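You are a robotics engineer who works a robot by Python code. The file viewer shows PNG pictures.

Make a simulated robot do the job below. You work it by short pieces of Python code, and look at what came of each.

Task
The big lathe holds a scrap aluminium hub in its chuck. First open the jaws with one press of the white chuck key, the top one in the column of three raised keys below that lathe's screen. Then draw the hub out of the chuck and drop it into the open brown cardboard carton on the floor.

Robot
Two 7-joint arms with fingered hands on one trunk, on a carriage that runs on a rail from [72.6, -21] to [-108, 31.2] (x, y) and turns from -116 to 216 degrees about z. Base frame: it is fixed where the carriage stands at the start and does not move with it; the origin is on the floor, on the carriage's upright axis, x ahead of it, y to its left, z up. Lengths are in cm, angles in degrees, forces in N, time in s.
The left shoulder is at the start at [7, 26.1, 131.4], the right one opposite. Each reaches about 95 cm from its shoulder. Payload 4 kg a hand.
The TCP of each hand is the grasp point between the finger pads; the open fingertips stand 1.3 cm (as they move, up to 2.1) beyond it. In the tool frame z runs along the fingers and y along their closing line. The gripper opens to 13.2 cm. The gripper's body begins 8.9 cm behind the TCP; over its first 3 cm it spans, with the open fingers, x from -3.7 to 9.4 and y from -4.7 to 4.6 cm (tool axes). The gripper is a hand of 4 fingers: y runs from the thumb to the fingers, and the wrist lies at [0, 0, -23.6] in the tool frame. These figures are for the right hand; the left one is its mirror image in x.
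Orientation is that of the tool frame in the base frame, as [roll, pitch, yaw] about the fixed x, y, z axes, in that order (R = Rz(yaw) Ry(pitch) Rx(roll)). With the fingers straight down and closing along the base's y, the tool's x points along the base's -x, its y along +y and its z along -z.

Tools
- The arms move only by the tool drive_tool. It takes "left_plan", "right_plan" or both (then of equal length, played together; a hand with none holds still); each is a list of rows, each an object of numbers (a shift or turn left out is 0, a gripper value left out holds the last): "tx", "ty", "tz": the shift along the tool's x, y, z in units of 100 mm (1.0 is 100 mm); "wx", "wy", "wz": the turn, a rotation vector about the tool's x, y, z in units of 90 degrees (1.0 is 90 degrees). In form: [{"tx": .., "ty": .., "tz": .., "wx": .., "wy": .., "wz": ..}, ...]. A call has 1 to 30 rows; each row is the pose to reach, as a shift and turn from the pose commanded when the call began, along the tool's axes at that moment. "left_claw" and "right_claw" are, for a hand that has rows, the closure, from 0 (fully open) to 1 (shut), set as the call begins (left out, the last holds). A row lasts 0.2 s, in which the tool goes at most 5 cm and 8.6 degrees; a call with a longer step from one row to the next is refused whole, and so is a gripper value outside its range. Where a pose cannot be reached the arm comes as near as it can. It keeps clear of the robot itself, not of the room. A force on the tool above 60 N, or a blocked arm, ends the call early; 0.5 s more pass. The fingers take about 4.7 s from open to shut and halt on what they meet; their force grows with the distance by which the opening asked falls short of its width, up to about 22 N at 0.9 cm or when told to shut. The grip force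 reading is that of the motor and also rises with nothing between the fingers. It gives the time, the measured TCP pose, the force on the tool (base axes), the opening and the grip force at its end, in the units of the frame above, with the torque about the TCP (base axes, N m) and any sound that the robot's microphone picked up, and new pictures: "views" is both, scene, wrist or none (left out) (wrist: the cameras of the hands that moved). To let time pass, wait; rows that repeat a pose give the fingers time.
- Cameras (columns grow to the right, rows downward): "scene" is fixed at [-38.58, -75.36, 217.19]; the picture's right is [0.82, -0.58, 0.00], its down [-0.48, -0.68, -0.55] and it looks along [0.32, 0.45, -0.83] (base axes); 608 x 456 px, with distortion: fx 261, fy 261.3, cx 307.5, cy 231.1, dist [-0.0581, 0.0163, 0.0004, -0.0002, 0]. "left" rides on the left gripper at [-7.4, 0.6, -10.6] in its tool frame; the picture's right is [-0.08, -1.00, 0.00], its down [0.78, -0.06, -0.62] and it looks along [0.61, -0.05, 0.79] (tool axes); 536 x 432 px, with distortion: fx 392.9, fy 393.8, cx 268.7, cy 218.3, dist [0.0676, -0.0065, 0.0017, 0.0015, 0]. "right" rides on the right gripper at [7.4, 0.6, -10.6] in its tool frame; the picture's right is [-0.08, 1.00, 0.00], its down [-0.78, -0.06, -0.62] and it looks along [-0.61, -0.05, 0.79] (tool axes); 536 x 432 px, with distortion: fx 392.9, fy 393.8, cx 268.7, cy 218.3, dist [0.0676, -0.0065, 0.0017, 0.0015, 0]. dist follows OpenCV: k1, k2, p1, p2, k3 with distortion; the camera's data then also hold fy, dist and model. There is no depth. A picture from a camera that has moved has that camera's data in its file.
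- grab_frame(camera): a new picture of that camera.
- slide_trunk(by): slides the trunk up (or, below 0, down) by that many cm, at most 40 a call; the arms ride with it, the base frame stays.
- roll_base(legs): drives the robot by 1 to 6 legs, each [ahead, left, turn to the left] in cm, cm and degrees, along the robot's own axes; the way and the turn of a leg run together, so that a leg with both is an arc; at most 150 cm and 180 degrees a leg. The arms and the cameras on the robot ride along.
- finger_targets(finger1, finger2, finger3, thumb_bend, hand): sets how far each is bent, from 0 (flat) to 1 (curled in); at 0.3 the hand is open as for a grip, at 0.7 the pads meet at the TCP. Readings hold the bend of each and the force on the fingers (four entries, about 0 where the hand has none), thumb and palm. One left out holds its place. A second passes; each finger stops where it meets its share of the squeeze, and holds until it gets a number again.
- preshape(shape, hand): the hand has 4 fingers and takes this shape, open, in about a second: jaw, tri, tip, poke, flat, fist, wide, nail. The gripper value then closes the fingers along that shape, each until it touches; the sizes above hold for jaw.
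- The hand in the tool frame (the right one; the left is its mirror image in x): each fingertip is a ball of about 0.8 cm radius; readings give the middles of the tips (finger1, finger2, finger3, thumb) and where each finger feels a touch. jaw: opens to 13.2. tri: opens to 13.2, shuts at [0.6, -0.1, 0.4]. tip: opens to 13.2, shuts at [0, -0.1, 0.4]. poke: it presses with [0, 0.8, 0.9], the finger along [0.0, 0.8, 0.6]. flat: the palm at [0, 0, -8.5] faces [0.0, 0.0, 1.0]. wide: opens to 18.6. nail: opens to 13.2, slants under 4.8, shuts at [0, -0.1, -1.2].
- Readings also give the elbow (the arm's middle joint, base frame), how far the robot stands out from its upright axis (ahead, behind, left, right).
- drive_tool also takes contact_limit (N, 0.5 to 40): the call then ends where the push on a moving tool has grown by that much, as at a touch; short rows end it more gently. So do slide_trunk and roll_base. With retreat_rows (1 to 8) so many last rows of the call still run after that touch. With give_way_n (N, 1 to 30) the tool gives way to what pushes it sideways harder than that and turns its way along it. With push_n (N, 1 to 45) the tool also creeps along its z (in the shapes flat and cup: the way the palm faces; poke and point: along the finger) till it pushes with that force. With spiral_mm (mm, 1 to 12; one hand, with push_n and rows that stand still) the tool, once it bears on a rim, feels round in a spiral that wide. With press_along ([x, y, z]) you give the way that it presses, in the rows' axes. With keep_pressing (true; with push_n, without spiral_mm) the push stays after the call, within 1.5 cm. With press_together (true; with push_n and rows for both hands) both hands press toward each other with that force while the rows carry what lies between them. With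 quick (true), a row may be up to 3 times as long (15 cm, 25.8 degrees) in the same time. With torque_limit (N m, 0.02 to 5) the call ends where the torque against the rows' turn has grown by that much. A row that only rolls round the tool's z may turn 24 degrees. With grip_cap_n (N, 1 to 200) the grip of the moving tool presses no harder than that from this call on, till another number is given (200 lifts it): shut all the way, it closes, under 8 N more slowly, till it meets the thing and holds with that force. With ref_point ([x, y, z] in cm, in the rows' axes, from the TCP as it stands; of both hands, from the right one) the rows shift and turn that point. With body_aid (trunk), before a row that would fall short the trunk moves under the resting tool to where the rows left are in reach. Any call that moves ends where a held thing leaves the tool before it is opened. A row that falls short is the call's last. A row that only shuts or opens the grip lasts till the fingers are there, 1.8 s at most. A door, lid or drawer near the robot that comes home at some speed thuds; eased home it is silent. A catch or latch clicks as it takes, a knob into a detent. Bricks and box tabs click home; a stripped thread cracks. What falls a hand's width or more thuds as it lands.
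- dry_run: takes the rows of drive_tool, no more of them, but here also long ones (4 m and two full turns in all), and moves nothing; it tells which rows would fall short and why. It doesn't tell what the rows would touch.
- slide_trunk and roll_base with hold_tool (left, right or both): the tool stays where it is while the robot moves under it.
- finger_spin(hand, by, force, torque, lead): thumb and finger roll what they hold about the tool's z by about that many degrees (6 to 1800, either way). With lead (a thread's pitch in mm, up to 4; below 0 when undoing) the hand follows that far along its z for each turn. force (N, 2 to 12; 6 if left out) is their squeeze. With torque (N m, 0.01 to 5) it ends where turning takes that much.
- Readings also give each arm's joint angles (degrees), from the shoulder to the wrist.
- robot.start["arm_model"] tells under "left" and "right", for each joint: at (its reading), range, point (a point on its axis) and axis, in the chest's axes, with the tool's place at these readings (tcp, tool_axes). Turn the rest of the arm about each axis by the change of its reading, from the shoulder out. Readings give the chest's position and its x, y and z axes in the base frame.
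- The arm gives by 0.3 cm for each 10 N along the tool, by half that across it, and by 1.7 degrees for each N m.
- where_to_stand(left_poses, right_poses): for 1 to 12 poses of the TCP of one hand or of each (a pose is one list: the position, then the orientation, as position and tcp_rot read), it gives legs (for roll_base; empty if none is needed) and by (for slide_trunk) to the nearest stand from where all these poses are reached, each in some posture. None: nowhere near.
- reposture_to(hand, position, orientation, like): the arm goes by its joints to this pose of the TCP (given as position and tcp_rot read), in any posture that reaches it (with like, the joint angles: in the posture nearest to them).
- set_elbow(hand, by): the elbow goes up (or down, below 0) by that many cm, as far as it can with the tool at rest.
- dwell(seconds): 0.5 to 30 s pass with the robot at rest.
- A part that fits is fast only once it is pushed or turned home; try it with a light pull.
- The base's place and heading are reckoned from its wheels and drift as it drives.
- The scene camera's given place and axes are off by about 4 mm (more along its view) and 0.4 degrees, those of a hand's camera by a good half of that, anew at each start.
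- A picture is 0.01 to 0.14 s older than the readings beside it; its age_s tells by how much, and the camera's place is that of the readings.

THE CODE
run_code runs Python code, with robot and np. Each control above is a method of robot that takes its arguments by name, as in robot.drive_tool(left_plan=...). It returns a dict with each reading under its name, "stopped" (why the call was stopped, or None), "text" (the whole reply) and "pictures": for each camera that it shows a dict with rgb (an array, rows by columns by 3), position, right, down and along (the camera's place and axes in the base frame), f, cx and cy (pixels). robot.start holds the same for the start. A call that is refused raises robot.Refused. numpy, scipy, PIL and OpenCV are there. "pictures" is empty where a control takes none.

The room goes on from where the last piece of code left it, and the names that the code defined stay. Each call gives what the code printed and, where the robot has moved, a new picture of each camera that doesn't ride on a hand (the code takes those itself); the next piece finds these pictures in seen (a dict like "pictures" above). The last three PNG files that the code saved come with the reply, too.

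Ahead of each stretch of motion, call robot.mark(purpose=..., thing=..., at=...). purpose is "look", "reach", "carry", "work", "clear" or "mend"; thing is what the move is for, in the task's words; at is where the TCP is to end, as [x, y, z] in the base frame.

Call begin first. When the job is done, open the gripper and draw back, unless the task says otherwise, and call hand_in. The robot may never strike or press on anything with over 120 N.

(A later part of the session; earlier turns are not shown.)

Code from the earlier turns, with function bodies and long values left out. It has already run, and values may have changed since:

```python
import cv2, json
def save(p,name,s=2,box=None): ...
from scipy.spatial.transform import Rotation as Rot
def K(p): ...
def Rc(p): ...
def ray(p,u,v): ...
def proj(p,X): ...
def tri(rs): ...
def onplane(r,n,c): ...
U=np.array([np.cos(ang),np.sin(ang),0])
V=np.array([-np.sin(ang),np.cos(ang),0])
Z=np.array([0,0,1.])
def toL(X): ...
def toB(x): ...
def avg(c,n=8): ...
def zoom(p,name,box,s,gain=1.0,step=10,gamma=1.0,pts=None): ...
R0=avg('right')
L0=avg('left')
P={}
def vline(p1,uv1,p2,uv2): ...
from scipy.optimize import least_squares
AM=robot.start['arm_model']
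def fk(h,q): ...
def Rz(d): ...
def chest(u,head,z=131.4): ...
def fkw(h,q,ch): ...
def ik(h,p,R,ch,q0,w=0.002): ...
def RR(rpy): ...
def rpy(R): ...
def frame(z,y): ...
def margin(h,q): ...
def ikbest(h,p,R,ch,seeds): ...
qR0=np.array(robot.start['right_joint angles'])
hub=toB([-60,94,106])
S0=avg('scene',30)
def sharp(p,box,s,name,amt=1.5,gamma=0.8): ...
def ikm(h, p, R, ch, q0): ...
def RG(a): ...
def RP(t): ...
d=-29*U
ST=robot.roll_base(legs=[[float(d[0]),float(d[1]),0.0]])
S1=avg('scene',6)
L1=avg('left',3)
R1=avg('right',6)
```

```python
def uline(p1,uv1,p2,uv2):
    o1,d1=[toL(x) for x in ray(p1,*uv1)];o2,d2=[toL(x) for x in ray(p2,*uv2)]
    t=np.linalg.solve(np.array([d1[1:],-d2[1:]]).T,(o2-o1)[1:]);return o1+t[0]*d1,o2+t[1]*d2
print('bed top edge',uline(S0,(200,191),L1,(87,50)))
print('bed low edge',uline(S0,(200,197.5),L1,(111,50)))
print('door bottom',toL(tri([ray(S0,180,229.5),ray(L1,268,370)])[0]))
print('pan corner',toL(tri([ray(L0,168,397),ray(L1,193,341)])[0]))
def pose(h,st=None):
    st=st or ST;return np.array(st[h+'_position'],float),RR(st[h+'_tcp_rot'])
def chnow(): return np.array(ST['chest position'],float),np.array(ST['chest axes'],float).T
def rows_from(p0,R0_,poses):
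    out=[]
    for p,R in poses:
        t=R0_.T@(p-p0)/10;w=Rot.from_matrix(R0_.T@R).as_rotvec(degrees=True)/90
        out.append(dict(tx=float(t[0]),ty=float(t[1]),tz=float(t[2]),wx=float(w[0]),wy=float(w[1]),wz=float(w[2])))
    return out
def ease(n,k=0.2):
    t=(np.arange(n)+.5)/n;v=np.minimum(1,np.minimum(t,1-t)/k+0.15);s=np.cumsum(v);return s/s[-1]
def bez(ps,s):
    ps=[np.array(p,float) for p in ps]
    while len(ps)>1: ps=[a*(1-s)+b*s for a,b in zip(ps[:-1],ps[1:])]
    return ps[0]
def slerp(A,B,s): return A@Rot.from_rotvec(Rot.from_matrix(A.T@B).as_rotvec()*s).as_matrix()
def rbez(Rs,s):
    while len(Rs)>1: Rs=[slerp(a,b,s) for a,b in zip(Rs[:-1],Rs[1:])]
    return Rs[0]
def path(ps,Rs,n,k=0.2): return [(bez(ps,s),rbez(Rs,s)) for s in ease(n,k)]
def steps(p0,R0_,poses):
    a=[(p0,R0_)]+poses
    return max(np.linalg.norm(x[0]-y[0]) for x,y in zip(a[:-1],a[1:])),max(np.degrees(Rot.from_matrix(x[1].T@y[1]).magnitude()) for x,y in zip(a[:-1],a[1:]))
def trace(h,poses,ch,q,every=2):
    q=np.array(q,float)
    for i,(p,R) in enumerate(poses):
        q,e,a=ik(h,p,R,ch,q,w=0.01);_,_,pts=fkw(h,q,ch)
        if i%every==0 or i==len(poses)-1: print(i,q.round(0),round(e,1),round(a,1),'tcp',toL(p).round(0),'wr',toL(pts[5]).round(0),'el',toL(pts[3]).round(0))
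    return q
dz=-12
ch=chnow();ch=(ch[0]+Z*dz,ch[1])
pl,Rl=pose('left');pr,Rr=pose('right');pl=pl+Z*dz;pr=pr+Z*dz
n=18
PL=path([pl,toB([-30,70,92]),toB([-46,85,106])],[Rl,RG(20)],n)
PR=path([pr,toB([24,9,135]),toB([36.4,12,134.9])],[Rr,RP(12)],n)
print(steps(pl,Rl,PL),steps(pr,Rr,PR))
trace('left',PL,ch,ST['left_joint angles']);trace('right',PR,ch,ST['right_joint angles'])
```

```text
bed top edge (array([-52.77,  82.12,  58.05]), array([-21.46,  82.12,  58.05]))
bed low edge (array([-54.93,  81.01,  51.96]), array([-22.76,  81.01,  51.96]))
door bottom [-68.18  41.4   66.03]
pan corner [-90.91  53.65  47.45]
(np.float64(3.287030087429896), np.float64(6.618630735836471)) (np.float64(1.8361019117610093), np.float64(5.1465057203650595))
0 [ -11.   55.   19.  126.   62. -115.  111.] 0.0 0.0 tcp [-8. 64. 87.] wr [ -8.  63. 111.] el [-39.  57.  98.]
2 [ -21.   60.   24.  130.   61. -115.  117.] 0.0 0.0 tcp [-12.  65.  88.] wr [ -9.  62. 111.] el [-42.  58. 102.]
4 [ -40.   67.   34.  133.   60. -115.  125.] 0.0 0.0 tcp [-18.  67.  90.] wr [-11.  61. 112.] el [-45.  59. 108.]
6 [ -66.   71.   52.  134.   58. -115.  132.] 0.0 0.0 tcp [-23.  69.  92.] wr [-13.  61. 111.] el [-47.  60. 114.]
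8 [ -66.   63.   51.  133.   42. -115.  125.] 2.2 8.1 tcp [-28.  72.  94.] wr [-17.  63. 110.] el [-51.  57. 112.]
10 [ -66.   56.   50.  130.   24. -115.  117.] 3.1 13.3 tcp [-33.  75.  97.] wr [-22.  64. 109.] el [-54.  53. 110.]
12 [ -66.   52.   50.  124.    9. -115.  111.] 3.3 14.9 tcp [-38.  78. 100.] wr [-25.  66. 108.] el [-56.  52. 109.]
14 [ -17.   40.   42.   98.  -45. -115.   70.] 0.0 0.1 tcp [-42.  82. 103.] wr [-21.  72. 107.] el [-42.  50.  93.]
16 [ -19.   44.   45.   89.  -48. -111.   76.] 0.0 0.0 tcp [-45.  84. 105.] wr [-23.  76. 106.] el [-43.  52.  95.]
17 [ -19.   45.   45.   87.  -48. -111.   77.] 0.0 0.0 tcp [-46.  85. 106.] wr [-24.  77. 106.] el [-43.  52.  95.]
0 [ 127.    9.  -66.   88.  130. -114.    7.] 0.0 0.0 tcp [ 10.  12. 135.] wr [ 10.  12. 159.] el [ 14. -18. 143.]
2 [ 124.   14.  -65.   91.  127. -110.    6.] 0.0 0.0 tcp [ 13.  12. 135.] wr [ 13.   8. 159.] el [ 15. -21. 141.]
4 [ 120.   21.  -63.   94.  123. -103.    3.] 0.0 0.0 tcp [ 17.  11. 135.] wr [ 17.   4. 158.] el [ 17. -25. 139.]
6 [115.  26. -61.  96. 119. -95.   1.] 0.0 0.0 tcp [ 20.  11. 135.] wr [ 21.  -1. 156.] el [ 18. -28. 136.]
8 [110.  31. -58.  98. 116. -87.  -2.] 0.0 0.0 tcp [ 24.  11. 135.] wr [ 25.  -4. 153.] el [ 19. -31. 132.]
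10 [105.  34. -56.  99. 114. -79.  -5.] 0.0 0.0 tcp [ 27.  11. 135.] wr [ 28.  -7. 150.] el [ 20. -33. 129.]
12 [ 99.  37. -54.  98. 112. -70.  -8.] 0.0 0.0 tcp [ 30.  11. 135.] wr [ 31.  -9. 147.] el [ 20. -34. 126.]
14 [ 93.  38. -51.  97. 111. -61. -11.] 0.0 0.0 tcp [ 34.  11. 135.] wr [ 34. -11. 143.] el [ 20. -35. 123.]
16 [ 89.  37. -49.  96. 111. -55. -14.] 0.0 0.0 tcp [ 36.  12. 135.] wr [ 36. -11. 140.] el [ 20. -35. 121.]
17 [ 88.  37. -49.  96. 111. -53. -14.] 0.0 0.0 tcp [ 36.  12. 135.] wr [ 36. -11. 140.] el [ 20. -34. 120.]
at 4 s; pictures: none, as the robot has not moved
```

```python
n=20
def mkpaths(pl,Rl,pr,Rr):
    PL=path([pl,toB([-21,84,93]),toB([-46,86,106])],[Rl,frame(V*.8-U*.25-Z*.5,Z+V),RG(22)],n)
    PR=path([pr,toB([24,3,135]),toB([36.4,12,134.9])],[Rr,RP(12)],n)
    return PL,PR
PL,PR=mkpaths(pl,Rl,pr,Rr)
print(steps(pl,Rl,PL),steps(pr,Rr,PR))
trace('left',PL,ch,ST['left_joint angles']);trace('right',PR,ch,ST['right_joint angles'],4)
r=robot.dry_run(left_plan=rows_from(pl,Rl,PL),right_plan=rows_from(pr,Rr,PR));print(r['text'])
```

```text
(np.float64(3.1403527637258257), np.float64(6.80452481627512)) (np.float64(1.8339770819562566), np.float64(4.621352075429852))
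0 [ -11.   55.   19.  125.   62. -114.  110.] 0.0 0.0 tcp [-8. 64. 87.] wr [ -7.  63. 111.] el [-39.  57.  99.]
2 [ -15.   58.   19.  126.   55. -114.  107.] 0.0 0.0 tcp [-10.  67.  88.] wr [ -8.  63. 111.] el [-40.  57. 100.]
4 [ -22.   61.   22.  127.   45. -115.  104.] 0.0 0.0 tcp [-13.  71.  90.] wr [ -9.  63. 111.] el [-42.  58. 103.]
6 [ -31.   63.   25.  127.   35. -115.  103.] 0.0 0.0 tcp [-17.  75.  92.] wr [-11.  63. 111.] el [-44.  58. 105.]
8 [ -42.   65.   30.  125.   26. -115.  104.] 0.0 0.0 tcp [-22.  78.  94.] wr [-13.  63. 110.] el [-46.  58. 107.]
10 [ -57.   68.   38.  123.   21. -115.  109.] 0.0 0.0 tcp [-26.  81.  96.] wr [-14.  64. 108.] el [-48.  58. 111.]
12 [ -66.   66.   44.  119.   14. -115.  111.] 0.5 1.9 tcp [-31.  83.  98.] wr [-17.  66. 107.] el [-50.  58. 112.]
14 [ -66.   62.   45.  114.    4. -115.  109.] 1.1 4.8 tcp [-36.  84. 101.] wr [-21.  69. 106.] el [-52.  56. 111.]
16 [ -30.   49.   38.   97.  -32. -115.   82.] 0.0 0.0 tcp [-42.  85. 104.] wr [-21.  73. 106.] el [-47.  53.  98.]
18 [ -29.   50.   42.   90.  -36. -115.   84.] 0.0 0.0 tcp [-45.  86. 106.] wr [-24.  76. 106.] el [-46.  53.  99.]
19 [ -29.   50.   43.   89.  -37. -115.   85.] 0.0 0.0 tcp [-46.  86. 106.] wr [-24.  77. 106.] el [-46.  53.  99.]
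0 [ 127.    9.  -66.   89.  130. -114.    7.] 0.0 0.0 tcp [ 10.  12. 135.] wr [ 10.  12. 159.] el [ 14. -18. 143.]
4 [ 121.   22.  -62.   96.  125. -105.    4.] 0.0 0.0 tcp [ 16.   9. 135.] wr [ 16.   3. 158.] el [ 17. -26. 139.]
8 [112.  33. -58. 100. 119. -92.  -1.] 0.0 0.0 tcp [ 22.   8. 135.] wr [ 23.  -6. 155.] el [ 18. -32. 133.]
12 [102.  39. -54. 100. 115. -77.  -7.] 0.0 0.0 tcp [ 28.   8. 135.] wr [ 29. -11. 149.] el [ 19. -35. 128.]
16 [ 92.  39. -51.  98. 112. -60. -12.] 0.0 0.0 tcp [ 34.  11. 135.] wr [ 34. -12. 143.] el [ 20. -36. 122.]
19 [ 88.  37. -50.  96. 111. -53. -15.] 0.0 0.0 tcp [ 36.  12. 135.] wr [ 36. -11. 140.] el [ 20. -35. 120.]
left hand would fall short: row 13, 14, 15, 16, 17, 18, 19, 20 (row 13: joint 1, 6 at its end (1 is at the shoulder); short by 2.9 cm and 6.0 degrees; another posture of the arm reaches the last pose; with body_aid the robot looks for a place from which the rows are in reach)
left fingertips at the last pose, as now bent (base frame): [[-19.4, 97.5, 125.4], [-20.8, 95.6, 125.4], [-22.2, 93.8, 125.4], [-20.7, 95.6, 110.4]]
right fingertips at the last pose, as now bent (base frame): [[35.3, -0.9, 148.7], [37.5, -1.5, 148.8], [39.7, -2.2, 148.7], [38.5, 1.7, 146.9]]
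at 4 s; pictures: scene
```

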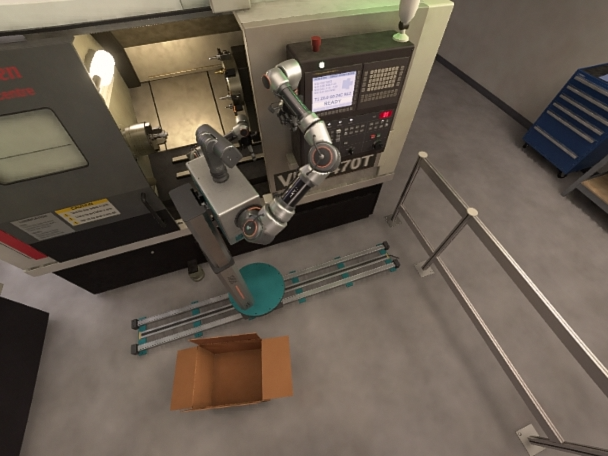

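```python
qs=np.array(ST['left_joint angles'])
qt,e,a=ikm('left',toB([-46,86,106]),RG(22),ch,[16,31,78,78,-91,-66,67]);print(qt,e,a)
def jpath(h,qs,qt,ch,p0,R0_,n,mid=None):
    a0,B0,_=fkw(h,qs,ch);out=[]
    for s in ease(n):
        q=bez([qs,qt] if mid is None else [qs,mid,qt],s);a,B,_=fkw(h,q,ch)
        out.append((a+(1-s)*(p0-a0),B))
    return out
n=22
PL=jpath('left',qs,qt,ch,pl,Rl,n)
print(steps(pl,Rl,PL))
trace('left',PL,ch,qs)
print(robot.dry_run(left_plan=rows_from(pl,Rl,PL))['text'])
PL2=path([pl,toB([-16,92,96]),toB([-46,86,106])],[Rl,frame(V*.9+U*.15-Z*.2,Z+V),RG(22)],n)
print(steps(pl,Rl,PL2))
trace('left',PL2,ch,qs)
r=robot.dry_run(left_plan=rows_from(pl,Rl,PL2));print(r['text']);print(r.keys())
```

```text
[ 22.55  24.84  70.59  84.01 -93.63 -66.37  63.89] 0.00018975950663548902 0.00165914867549132
(np.float64(4.973720049720559), np.float64(9.100338512800265))
0 [ -10.   55.   19.  125.   61. -113.  110.] 0.0 0.0 tcp [-7. 65. 87.] wr [ -8.  64. 111.] el [-39.  57.  98.]
2 [ -10.   55.   23.  122.   53. -107.  109.] 0.0 0.0 tcp [-6. 70. 90.] wr [ -9.  66. 113.] el [-39.  57.  99.]
4 [ -12.   56.   29.  119.   41. -100.  109.] 0.0 0.0 tcp [-7. 79. 94.] wr [-12.  69. 115.] el [-40.  57.  99.]
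6 [-15.  55.  35. 115.  27. -94. 110.] 0.0 0.0 tcp [-11.  86.  99.] wr [-15.  71. 117.] el [-41.  57. 100.]
8 [-19.  55.  41. 112.  14. -92. 112.] 0.0 0.0 tcp [-18.  91. 103.] wr [-18.  72. 117.] el [-42.  56. 100.]
10 [-23.  54.  45. 108.   3. -92. 114.] 0.0 0.0 tcp [-25.  93. 105.] wr [-21.  73. 117.] el [-44.  56. 100.]
12 [-28.  53.  48. 105.  -7. -96. 114.] 0.0 0.0 tcp [-33.  93. 107.] wr [-23.  74. 116.] el [-46.  55. 100.]
14 [ -33.   53.   50.  102.  -14. -102.  113.] 0.0 0.0 tcp [-39.  92. 107.] wr [-24.  75. 114.] el [-47.  54. 101.]
16 [ -37.   53.   49.   99.  -19. -110.  109.] 0.0 0.0 tcp [-44.  89. 107.] wr [-25.  76. 112.] el [-49.  54. 102.]
18 [ -36.   52.   46.   94.  -27. -115.   98.] 0.0 0.0 tcp [-46.  87. 107.] wr [-25.  76. 109.] el [-48.  54. 101.]
20 [ -30.   50.   43.   90.  -35. -115.   87.] 0.0 0.0 tcp [-46.  86. 106.] wr [-24.  77. 106.] el [-47.  53.  99.]
21 [ -29.   50.   43.   89.  -37. -115.   85.] 0.0 0.0 tcp [-46.  86. 106.] wr [-24.  77. 106.] el [-46.  53.  99.]
every row is in reach
left fingertips at the last pose, as now bent (base frame): [[-19.4, 97.5, 125.4], [-20.8, 95.6, 125.4], [-22.2, 93.8, 125.4], [-20.7, 95.6, 110.4]]
(np.float64(3.024146831900175), np.float64(7.097417889954216))
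0 [ -11.   55.   19.  126.   61. -113.  109.] 0.0 0.0 tcp [-8. 64. 87.] wr [ -8.  63. 111.] el [-39.  57.  99.]
2 [ -15.   57.   21.  127.   52. -111.  106.] 0.0 0.0 tcp [-9. 68. 88.] wr [ -9.  63. 111.] el [-41.  57. 100.]
4 [ -23.   59.   24.  128.   38. -107.  101.] 0.0 0.0 tcp [-11.  73.  90.] wr [-11.  62. 111.] el [-43.  57. 101.]
6 [ -31.   59.   27.  127.   25. -103.   98.] 0.0 0.0 tcp [-14.  77.  92.] wr [-13.  62. 111.] el [-45.  56. 102.]
8 [ -37.   58.   29.  125.   12. -101.   97.] 0.0 0.0 tcp [-17.  81.  94.] wr [-14.  63. 109.] el [-47.  56. 103.]
10 [ -41.   58.   31.  122.    2. -100.   98.] 0.0 0.0 tcp [-21.  83.  96.] wr [-16.  64. 108.] el [-48.  55. 104.]
12 [ -44.   57.   33.  117.   -5. -102.  100.] 0.0 0.0 tcp [-26.  85.  98.] wr [-17.  65. 107.] el [-49.  55. 104.]
14 [ -46.   58.   34.  113.  -10. -107.  101.] 0.0 0.0 tcp [-31.  87. 100.] wr [-18.  67. 106.] el [-50.  55. 105.]
16 [ -47.   58.   36.  107.  -13. -113.  102.] 0.0 0.0 tcp [-36.  87. 102.] wr [-20.  70. 106.] el [-50.  55. 105.]
18 [ -37.   53.   38.   97.  -26. -115.   92.] 0.0 0.0 tcp [-41.  87. 104.] wr [-22.  74. 106.] el [-48.  54. 101.]
20 [ -31.   50.   42.   90.  -35. -115.   86.] 0.0 0.0 tcp [-45.  86. 106.] wr [-24.  77. 106.] el [-47.  53.  99.]
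21 [ -29.   50.   43.   89.  -37. -115.   85.] 0.0 0.0 tcp [-46.  86. 106.] wr [-24.  77. 106.] el [-46.  53.  99.]
every row is in reach
left fingertips at the last pose, as now bent (base frame): [[-19.4, 97.5, 125.4], [-20.8, 95.6, 125.4], [-22.2, 93.8, 125.4], [-20.7, 95.6, 110.4]]
dict_keys(['stopped', 'text', 'every row is in reach', 'left fingertips at the last pose, as now bent (base frame)', 'pictures'])
at 4 s; pictures: scene
```

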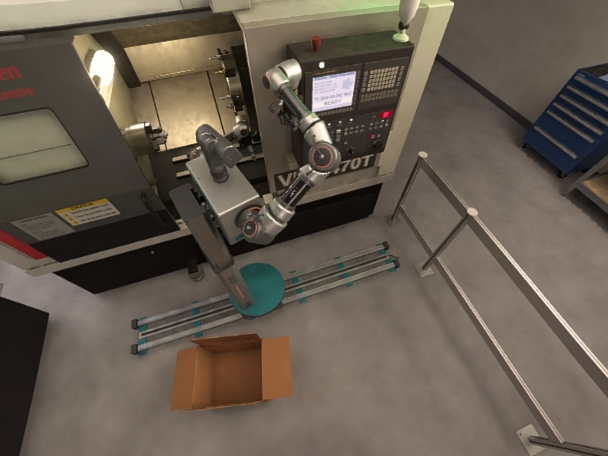

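```python
def brief(hs=('left','right')):
    print('t',ST['clock'],'stopped',ST['stopped'],{k:v for k,v in ST.items() if 'sound' in k or 'hear' in k})
    for h in hs:
        print(h,'L',toL(ST[h+'_position']),ST[h+'_tcp_rot'],'F(L)',toL(ST[h+'_force']),'T',ST[h+'_ft_torque'],'gap',ST[h+'_finger_gap'],'gf',ST[h+'_grasp_force'],'q',ST[h+'_joint angles'],'el',toL(ST[h+'_elbow']))
    print('chest',toL(ST['chest position']))
def mk1(pl,Rl,pr,Rr,n=17):
    ps=[pl,toB([-16,92,96]),toB([-46,86,106])];Rs=[Rl,frame(V*.9+U*.15-Z*.2,Z+V),RG(22)]
    PL=[(bez(ps,s),rbez(Rs,s)) for s in ease(n)*0.78]
    PR=path([pr,toB([23,4,135]),toB([35,9,134.9])],[Rr,RP(18)],n)
    return PL,PR
PL,PR=mk1(pl,Rl,pr,Rr);print(steps(pl,Rl,PL),steps(pr,Rr,PR))
t=robot.dry_run(left_plan=rows_from(pl,Rl,PL),right_plan=rows_from(pr,Rr,PR))['text'];print(t)
assert 'every row' in t and steps(pl,Rl,PL)[1]<8.4
robot.mark(purpose='reach',thing='white chuck key',at=[float(x) for x in P['chuck']-V*3])
ST=robot.slide_trunk(by=-12);brief()
assert not ST['stopped']
pl,Rl=pose('left');pr,Rr=pose('right')
PL,PR=mk1(pl,Rl,pr,Rr)
ST=robot.drive_tool(left_plan=rows_from(pl,Rl,PL),right_plan=rows_from(pr,Rr,PR));brief()
print(toL(PL[-1][0]),rpy(PL[-1][1]),toL(PR[-1][0]),rpy(PR[-1][1]))
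L2=avg('left',6);R2=avg('right',6)
zoom(L2,'b.png',(0,0,536,432),2,gamma=0.7,step=50)
zoom(R2,'c.png',(0,0,536,432),2,gamma=0.7,step=50,pts=proj(R2,[P[k] for k in P]))
```

```text
(np.float64(3.0501290028792427), np.float64(7.425509923366944)) (np.float64(1.9891508992001121), np.float64(5.0463135646247474))
every row is in reach
left fingertips at the last pose, as now bent (base frame): [[-7.0, 95.4, 120.8], [-9.1, 94.5, 120.8], [-11.2, 93.6, 120.8], [-8.1, 92.1, 106.1]]
right fingertips at the last pose, as now bent (base frame): [[33.2, -3.2, 149.0], [35.4, -3.8, 149.1], [37.6, -4.5, 149.0], [36.3, -0.8, 146.9]]
t 6.2 stopped None {}
left L [-7.25 63.38 86.67] [180.0, 0.0, 179.8] F(L) [-0.28  0.23  0.  ] T [-0.01, 0.03, 0.04] gap 13.19 gf 0.1 q [-10.1, 54.4, 18.6, 125.2, 62.8, -113.8, 110.3] el [-38.67  56.59  98.44]
right L [  9.99  12.48 135.63] [179.9, 0.0, 179.8] F(L) [-0.44  0.81  0.7 ] T [-0.02, -0.05, 0.01] gap 0.0 gf 0.1 q [127.6, 8.3, -66.0, 87.7, 130.5, -115.1, 7.1] el [ 13.12 -17.69 143.28]
chest [-29.    -0.16 119.4 ]
t 10.1 stopped None {}
left L [-34.11  86.95 101.86] [99.7, -0.3, -157.0] F(L) [0.7 0.1 0.5] T [-0.04, 0.01, 0.0] gap 13.2 gf 0.0 q [-44.3, 55.6, 35.6, 108.7, -15.1, -109.3, 98.2] el [-49.73  54.31 103.48]
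right L [ 35.07   8.87 134.85] [107.9, 0.2, 163.8] F(L) [0.04 0.22 0.  ] T [0.01, 0.03, 0.0] gap 0.0 gf 0.1 q [96.5, 43.5, -58.4, 97.6, 118.6, -54.6, -15.1] el [ 18.69 -38.06 124.37]
chest [-29.16  -0.05 119.35]
[-33.83  86.96 101.63] [  99.76   -0.13 -156.82] [ 35.    9.  134.9] [108.     0.   163.88]
at 10 s; pictures: scene, b.png, c.png
```

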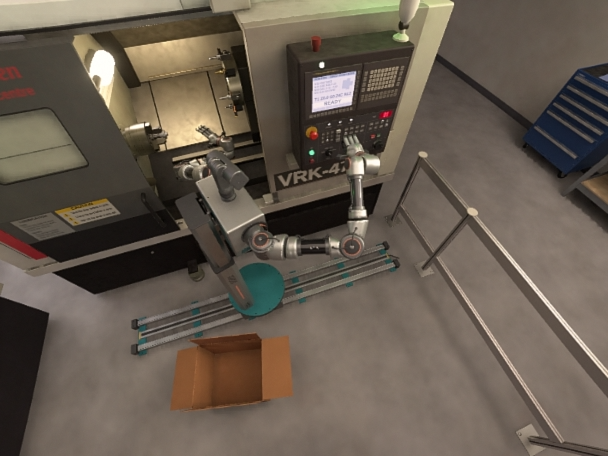

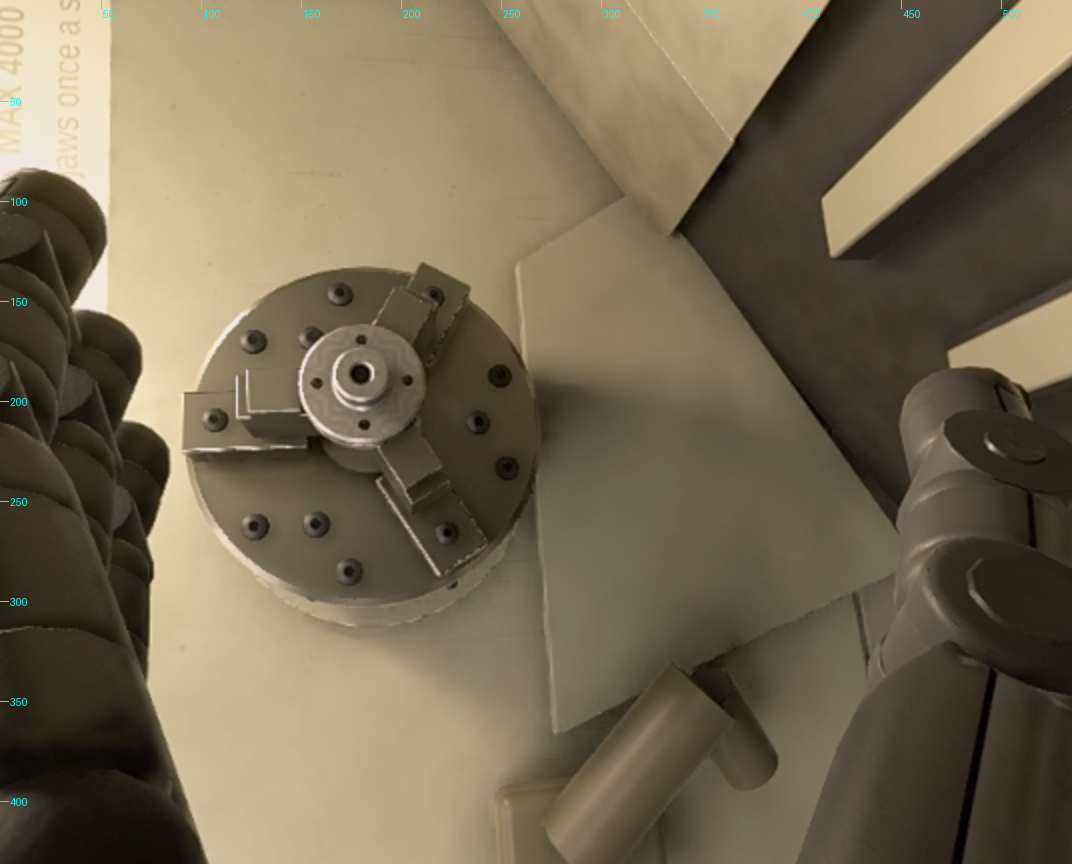

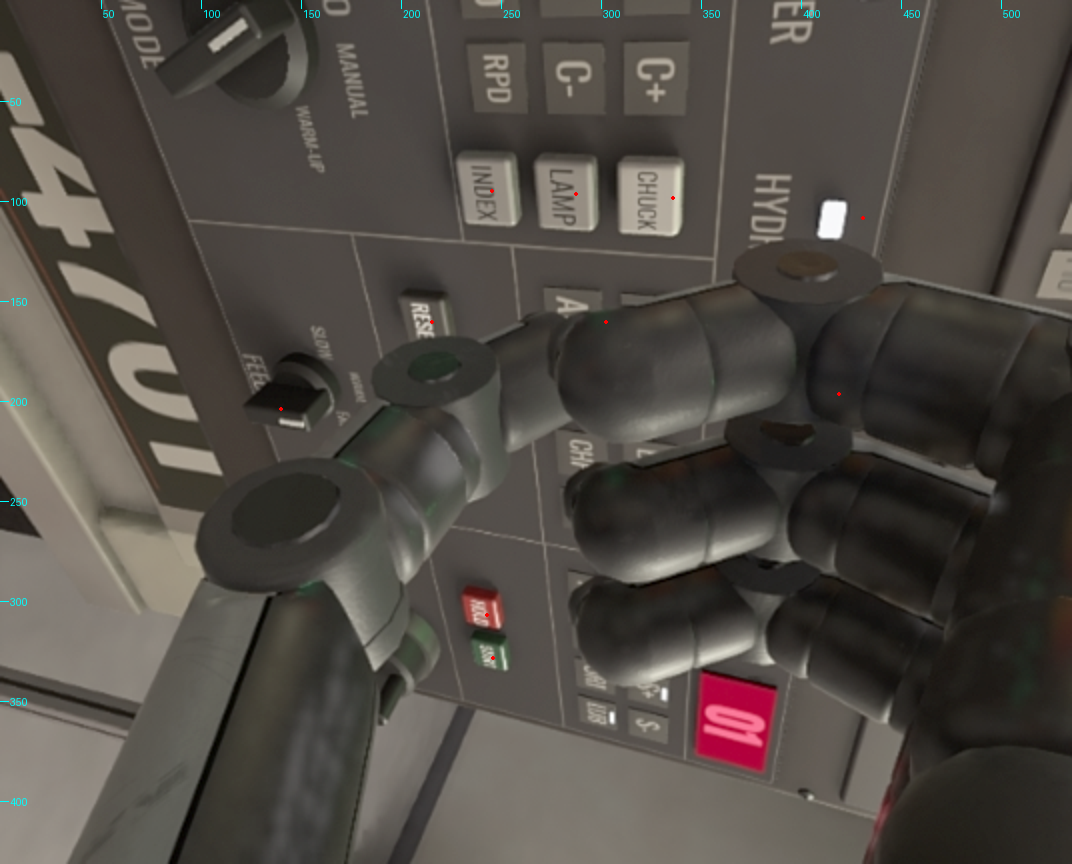

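```python
zoom(L2,'a.png',(80,120,280,320),5.5,gamma=0.8,step=10)
zoom(R2,'b.png',(260,60,430,140),7,gamma=0.9,step=10)
for k,(s,a,b) in {'chuck':((338,131),(421,54.5),(323.5,99.5)),'hydr':((339.6,121.4),(459.5,102),(415,109)),'lamp':((337.6,135.6),(409.5,42),(280.5,97)),'index':((337.2,139.8),(399.5,32),(241,95))}.items():
    X,e=tri([ray(R0,*a),ray(R2,*b)]);X2,e2=tri([ray(R0,*a),ray(R2,*b),ray(S0,*s)]);print(k,toL(X),e,toL(X2),e2)
X,e=tri([ray(S0,166.3,133.5),ray(L2,179.7,186.5)]);print('hub end',toL(X),e,toL(L2['position']))
```

```text
chuck [ 36.67  21.2  134.1 ] [0.07, 0.07] [ 36.61  21.34 134.24] [0.23, 0.17, 0.35]
hydr [ 37.31  21.88 139.16] [0.1, 0.1] [ 37.26  22.04 139.27] [0.26, 0.11, 0.32]
lamp [ 36.65  21.27 131.46] [0.06, 0.06] [ 36.6   21.35 131.56] [0.16, 0.11, 0.24]
index [ 36.67  21.32 128.87] [0.06, 0.06] [ 36.62  21.37 128.96] [0.14, 0.09, 0.19]
hub end [-59.05  95.37 105.77] [0.19, 0.19] [-21.89  83.74 104.05]
at 10 s; pictures: a.png, b.png
```

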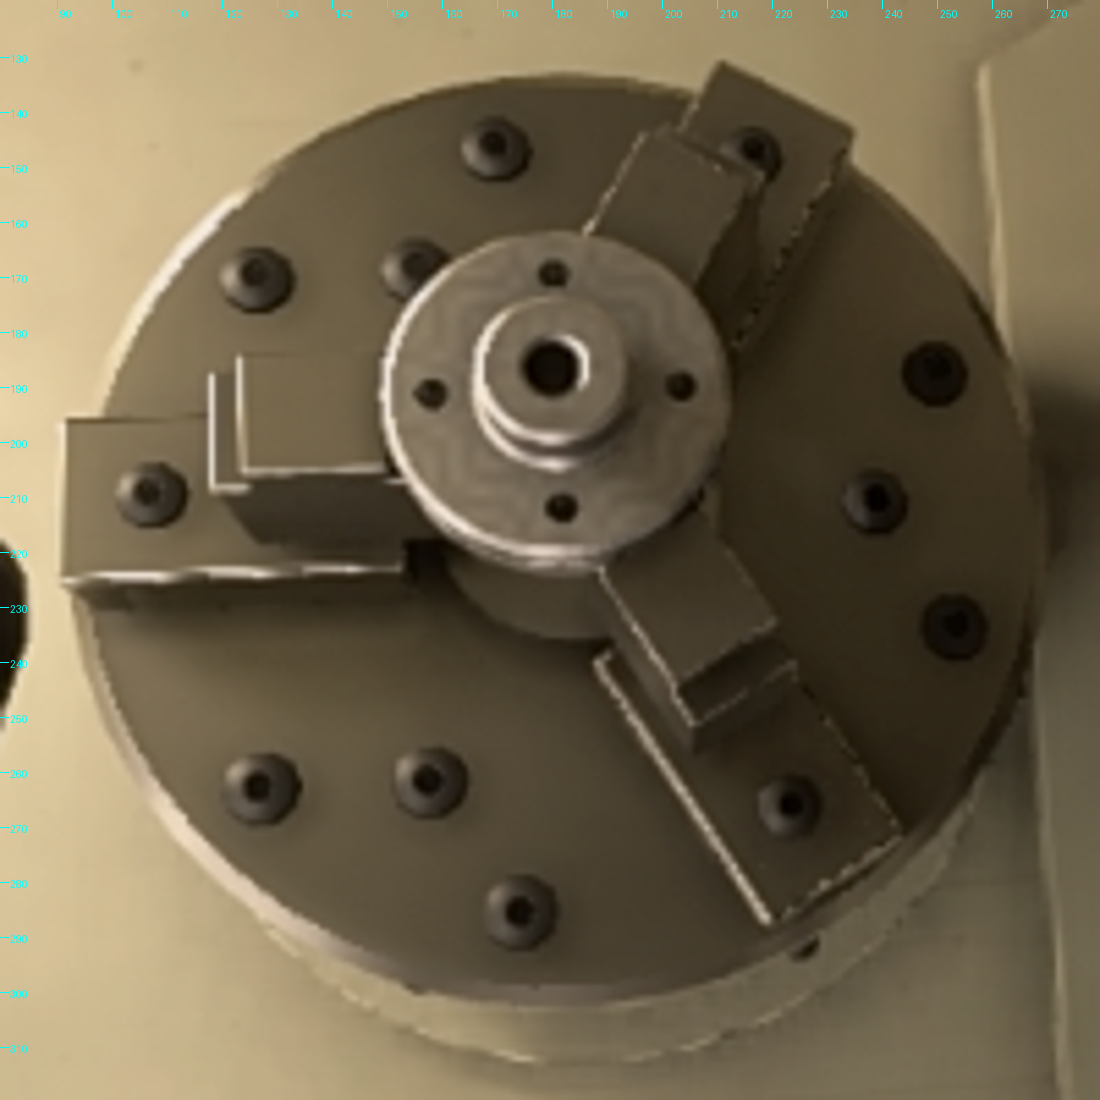

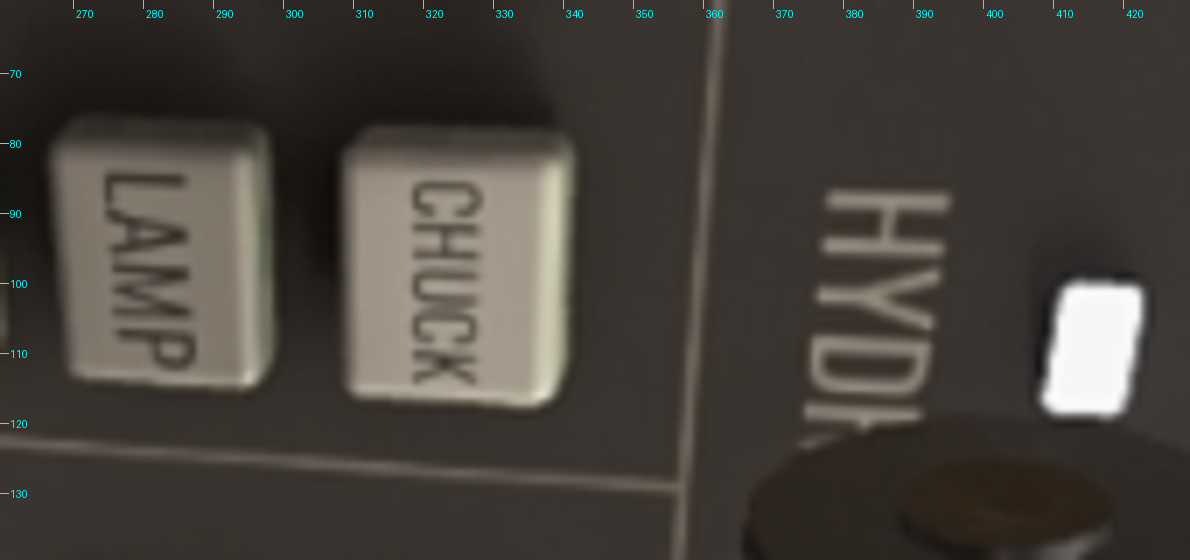

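```python
AX=np.array([95.37,105.77])
def axis_u(p,uv):
    o,d=[toL(x) for x in ray(p,*uv)];t=(AX[0]-o[1])/d[1];return o+t*d
for n_,uv in {'boss':(179.8,186.5),'flange':(180.8,190.4),'jaw1':(124,194.8),'jaw2':(118,197.9),'base':(91,210.5)}.items(): print(n_,axis_u(L2,uv))
for n_,uv in {'fl top':(149.2,191.5),'fl bot':(212.7,190),'fl far':(180,161.5),'fl near':(181.5,220.5)}.items(): print(n_,toL(onplane(ray(L2,*uv),U,-60.4)))
KEY=toB([36.65,21.25,134.15]);TIP=np.array(ST['right_fingertips'][3])
def press_pose(gap): 
    R=RP(12);return KEY-V*(0.8+gap)-R@TIP,R
pl,Rl=pose('left');pr,Rr=pose('right')
n=14
for a in [0,5,8]:
    PL=path([pl,toB([-43,96,105]),toB([-53.5,95.4,106.1])],[Rl,RG(a)],n)
    ext=[(toB([-60.5,95.4,106.1]),RG(a)),(toB([-54,95.4,106.1]),RG(a))]
    print(a,steps(pl,Rl,PL),robot.dry_run(left_plan=rows_from(pl,Rl,PL+ext))['text'])
PL=path([pl,toB([-43,96,105]),toB([-53.5,95.4,106.1])],[Rl,RG(5)],n)
trace('left',PL,chnow(),ST['left_joint angles'])
```

```text
boss [-59.41  95.37 105.63]
flange [-60.73  95.37 105.6 ]
jaw1 [-61.57  95.37 111.13]
jaw2 [-62.61  95.37 111.89]
base [-67.27  95.37 115.59]
fl top [-60.4   95.27 108.59]
fl bot [-60.4   95.19 102.46]
fl far [-60.4   98.3  105.54]
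fl near [-60.4   92.21 105.64]
0 (np.float64(2.0523651342086446), np.float64(4.298968826018587)) every row is in reach
left fingertips at the last pose, as now bent (base frame): [[-25.1, 108.9, 113.3], [-25.8, 106.7, 113.3], [-26.4, 104.4, 113.3], [-25.6, 106.6, 98.3]]
5 (np.float64(2.0523651342086446), np.float64(3.891964145541526)) every row is in reach
left fingertips at the last pose, as now bent (base frame): [[-24.9, 108.9, 113.3], [-25.8, 106.7, 113.3], [-26.6, 104.6, 113.3], [-25.6, 106.7, 98.3]]
8 (np.float64(2.0523651342086446), np.float64(3.6486419341344756)) every row is in reach
left fingertips at the last pose, as now bent (base frame): [[-24.8, 108.8, 113.3], [-25.8, 106.7, 113.3], [-26.7, 104.6, 113.3], [-25.6, 106.7, 98.3]]
0 [ -44.   56.   36.  107.  -15. -109.   98.] 0.0 0.0 tcp [-35.  87. 102.] wr [-19.  70. 106.] el [-49.  55. 104.]
2 [ -42.   59.   37.  100.  -13. -110.   98.] 0.0 0.0 tcp [-37.  90. 103.] wr [-20.  74. 106.] el [-48.  56. 104.]
4 [ -41.   61.   36.   90.  -12. -111.   99.] 0.0 0.0 tcp [-40.  92. 104.] wr [-21.  78. 106.] el [-47.  57. 105.]
6 [ -39.   64.   35.   80.  -10. -111.  101.] 0.0 0.0 tcp [-43.  94. 104.] wr [-23.  83. 106.] el [-46.  58. 106.]
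8 [ -36.   68.   32.   70.   -7. -111.  103.] 0.0 0.0 tcp [-47.  95. 105.] wr [-25.  87. 106.] el [-44.  59. 108.]
10 [ -32.   71.   27.   59.   -3. -111.  105.] 0.0 0.0 tcp [-50.  95. 106.] wr [-27.  90. 106.] el [-43.  60. 109.]
12 [ -27.   74.   18.   48.    2. -109.  108.] 0.0 0.0 tcp [-53.  95. 106.] wr [-29.  93. 106.] el [-41.  61. 110.]
13 [ -25.   75.   15.   46.    3. -109.  108.] 0.0 0.0 tcp [-54.  95. 106.] wr [-30.  93. 106.] el [-41.  61. 110.]
at 10 s; pictures: scene
```

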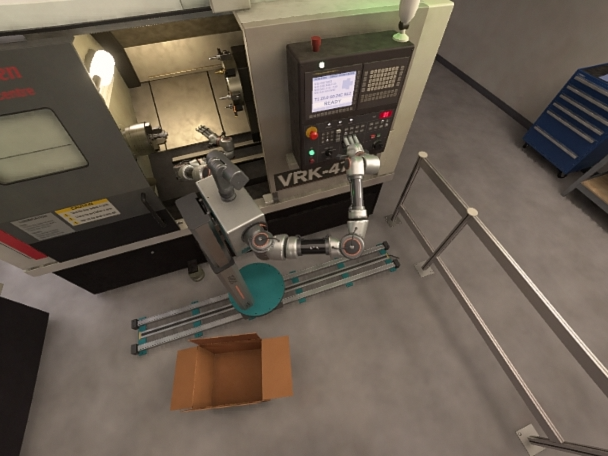

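```python
n=12
PL=path([pl,toB([-43,96,105]),toB([-53.5,95.3,105.8])],[Rl,RG(4)],n)
pp,Rp=press_pose(3.5)
PR=path([pr,pp-V*3,pp],[Rr,Rp],n)
robot.mark(purpose='reach',thing='scrap aluminium hub',at=[float(x) for x in toB([-60.5,95.3,105.8])])
ST=robot.drive_tool(left_plan=rows_from(pl,Rl,PL),right_plan=rows_from(pr,Rr,PR));brief()
print(toL(PL[-1][0]),rpy(PL[-1][1]),toL(PR[-1][0]),rpy(PR[-1][1]))
L3=avg('left',6);R3=avg('right',6)
zoom(L3,'b.png',(0,0,536,432),2.4,gamma=0.7,step=20,pts=proj(L3,[toB([-59.41,95.37,105.63]),toB([-60.73,95.37,105.6])]))
zoom(R3,'c.png',(0,0,536,432),2,gamma=0.7,step=50,pts=proj(R3,[KEY]))
```

```text
t 12.9 stopped None {}
left L [-53.41  95.22 105.64] [90.1, 0.1, -110.0] F(L) [-0.64 -0.29 -0.1 ] T [0.0, -0.03, 0.0] gap 13.2 gf 0.1 q [-20.5, 74.4, 11.0, 43.8, 3.4, -109.2, 108.8] el [-39.77  61.52 109.81]
right L [ 36.64  16.62 133.94] [102.2, 0.0, 163.9] F(L) [-1.03 -0.4  -0.3 ] T [0.0, -0.05, -0.02] gap 0.0 gf 0.1 q [93.9, 34.8, -60.7, 93.0, 114.2, -45.3, -16.2] el [ 20.66 -32.66 123.33]
chest [-29.01  -0.06 119.56]
[-53.5  95.3 105.8] [  90.      0.   -110.12] [ 36.67  16.57 134.09] [102.     0.   163.88]
at 13 s; pictures: scene, b.png, c.png
```

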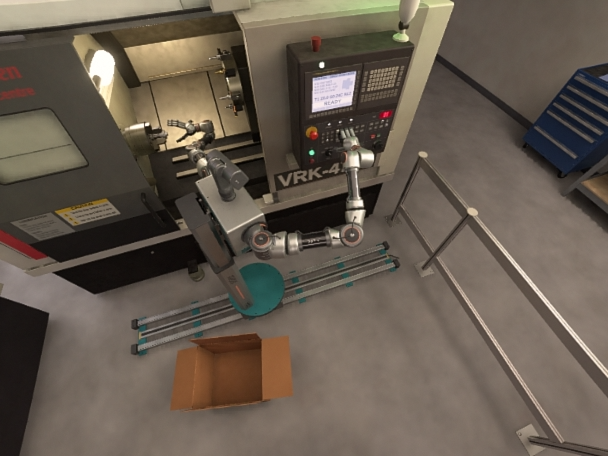

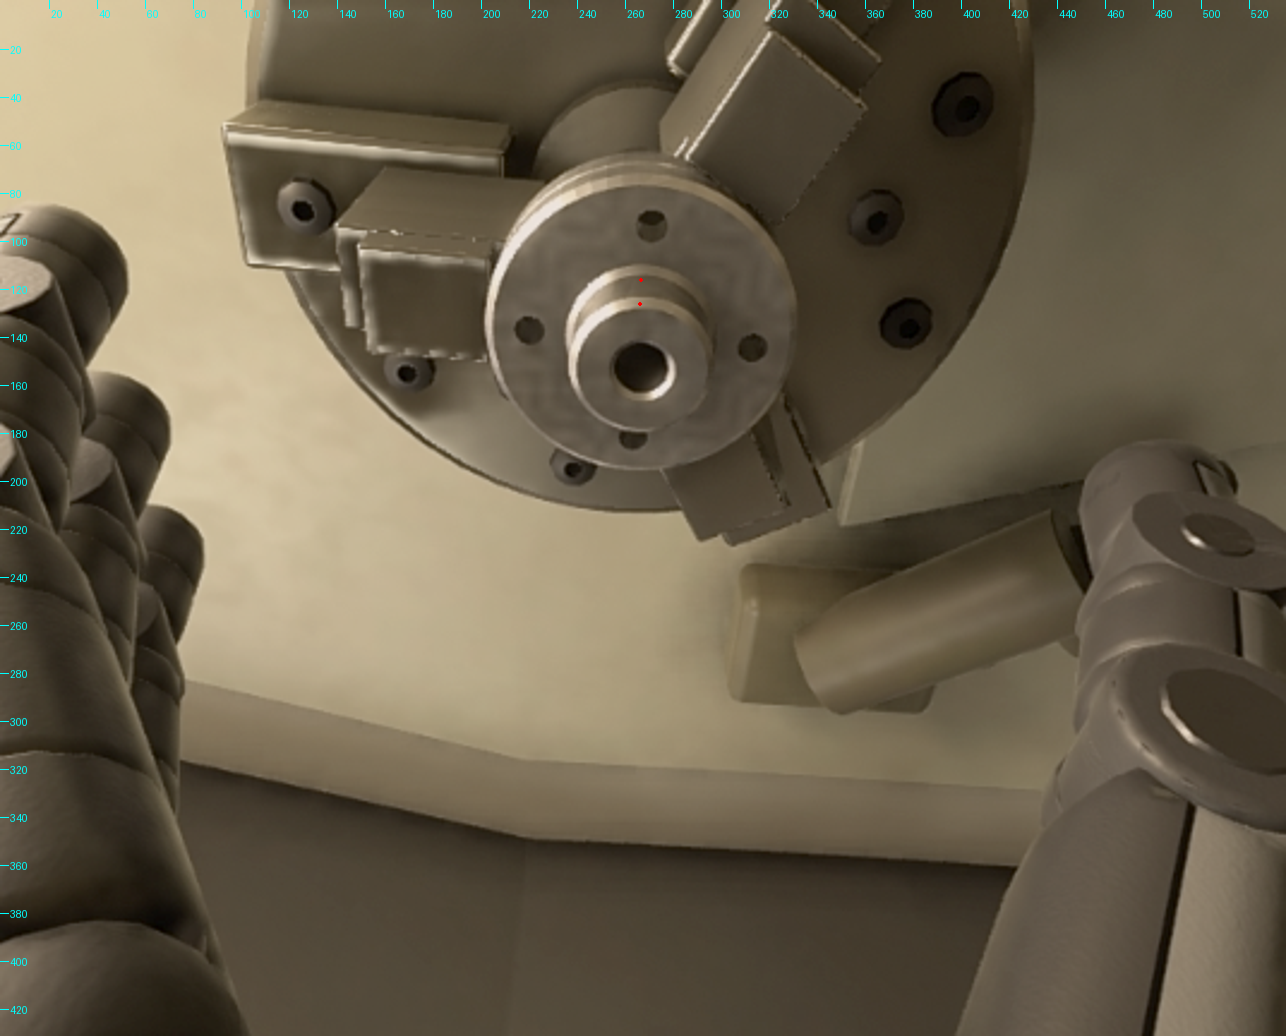

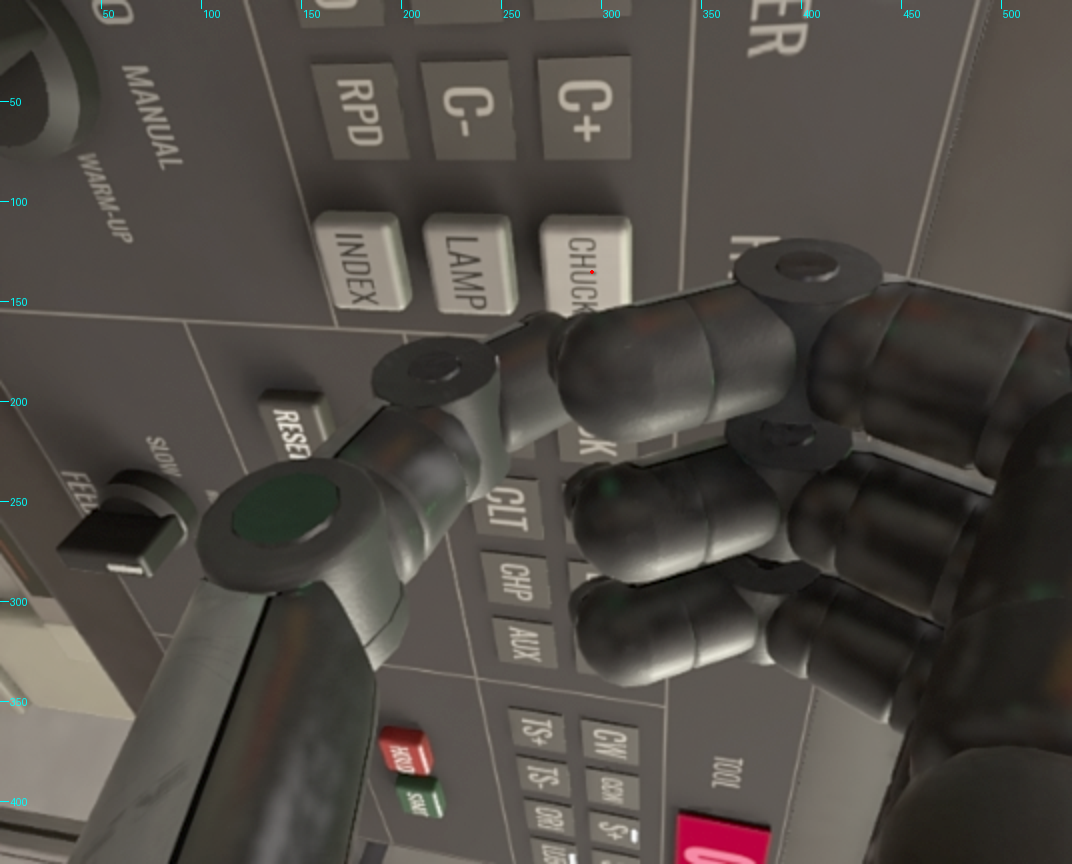

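```python
H={}
for k,(a,b) in {'boss':((179.8,186.5),(267,153.5)),'h far':((180.2,169.2),(270.8,93.5)),'h near':((181.8,212),(263.2,181)),'h top':((157.8,191),(220,137)),'h bot':((203.3,189.7),(313,144.3)),
 'jaw1 far':((123,184),(149.5,103)),'jaw1 near':((123.7,205.3),(153.5,146.3)),'jaw2 far':((118,187.3),(140,94)),'jaw2 near':((118.3,208.5),(144,135.5)),'base far':((91.3,196),(92,52)),'base near':((91.3,225.5),(102,109.5)),
 'bolt':((106.8,209.3),(126,87)),'bolt2':((238.8,210.3),(365,91.5)),'jawB o1':((197,143.5),(320,11)),'jawB o2':((218,152.5),(360,43))}.items():
    X,e=tri([ray(L2,*a),ray(L3,*b)]);H[k]=toL(X);print(k,toL(X),e)
C=np.mean([H[k] for k in ['h far','h near','h top','h bot']],0);print('flange face centre',C)
print('key',toL(tri([ray(R3,292.5,137),ray(R2,323.5,99.5),ray(R0,421,54.5)])[0]),toL(onplane(ray(R3,292.5,137),V,21.2)))
def circ(c,r,n=48): return [toB(np.array(c)+[0,r*np.cos(t),r*np.sin(t)]) for t in np.linspace(0,2*np.pi,n,endpoint=False)]
pts=circ(C-[0.15,0,0],2.95)+circ(C-[1.0,0,0],2.95)+circ(C-[2,0,0],2.95)
zoom(L3,'a.png',(130,20,370,240),5,gamma=0.7,step=10,pts=proj(L3,pts))
zoom(L2,'b.png',(130,150,230,250),10,gamma=0.7,step=10,pts=proj(L2,pts))
zoom(S0,'c.png',(135,115,180,155),22,gamma=0.8,step=5,pts=proj(S0,pts+circ(H['boss'],1.25,16)))
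```

```text
boss [-57.7   94.84 105.56] [0.0, 0.0]
h far [-58.97  96.97 105.53] [0.03, 0.03]
h near [-59.1   92.75 105.55] [0.02, 0.02]
h top [-59.    94.87 107.66] [0.01, 0.01]
h bot [-59.01  94.84 103.43] [0.02, 0.02]
jaw1 far [-59.73  95.9  110.85] [0.02, 0.02]
jaw1 near [-59.79  93.82 110.85] [0.0, 0.0]
jaw2 far [-60.78  95.91 111.51] [0.01, 0.01]
jaw2 near [-60.93  93.83 111.56] [0.01, 0.01]
base far [-65.29  96.46 115.07] [0.01, 0.01]
base near [-65.44  93.28 115.11] [0.03, 0.03]
bolt [-65.02  94.85 113.47] [0.01, 0.01]
bolt2 [-68.09  94.81  99.17] [0.01, 0.01]
jawB o1 [-59.94 100.   103.81] [0.05, 0.05]
jawB o2 [-60.05  98.99 101.86] [0.16, 0.16]
flange face centre [-59.02  94.86 105.54]
key [ 36.68  21.21 134.06] [ 36.69  21.2  134.02]
at 13 s; pictures: a.png, b.png, c.png
```

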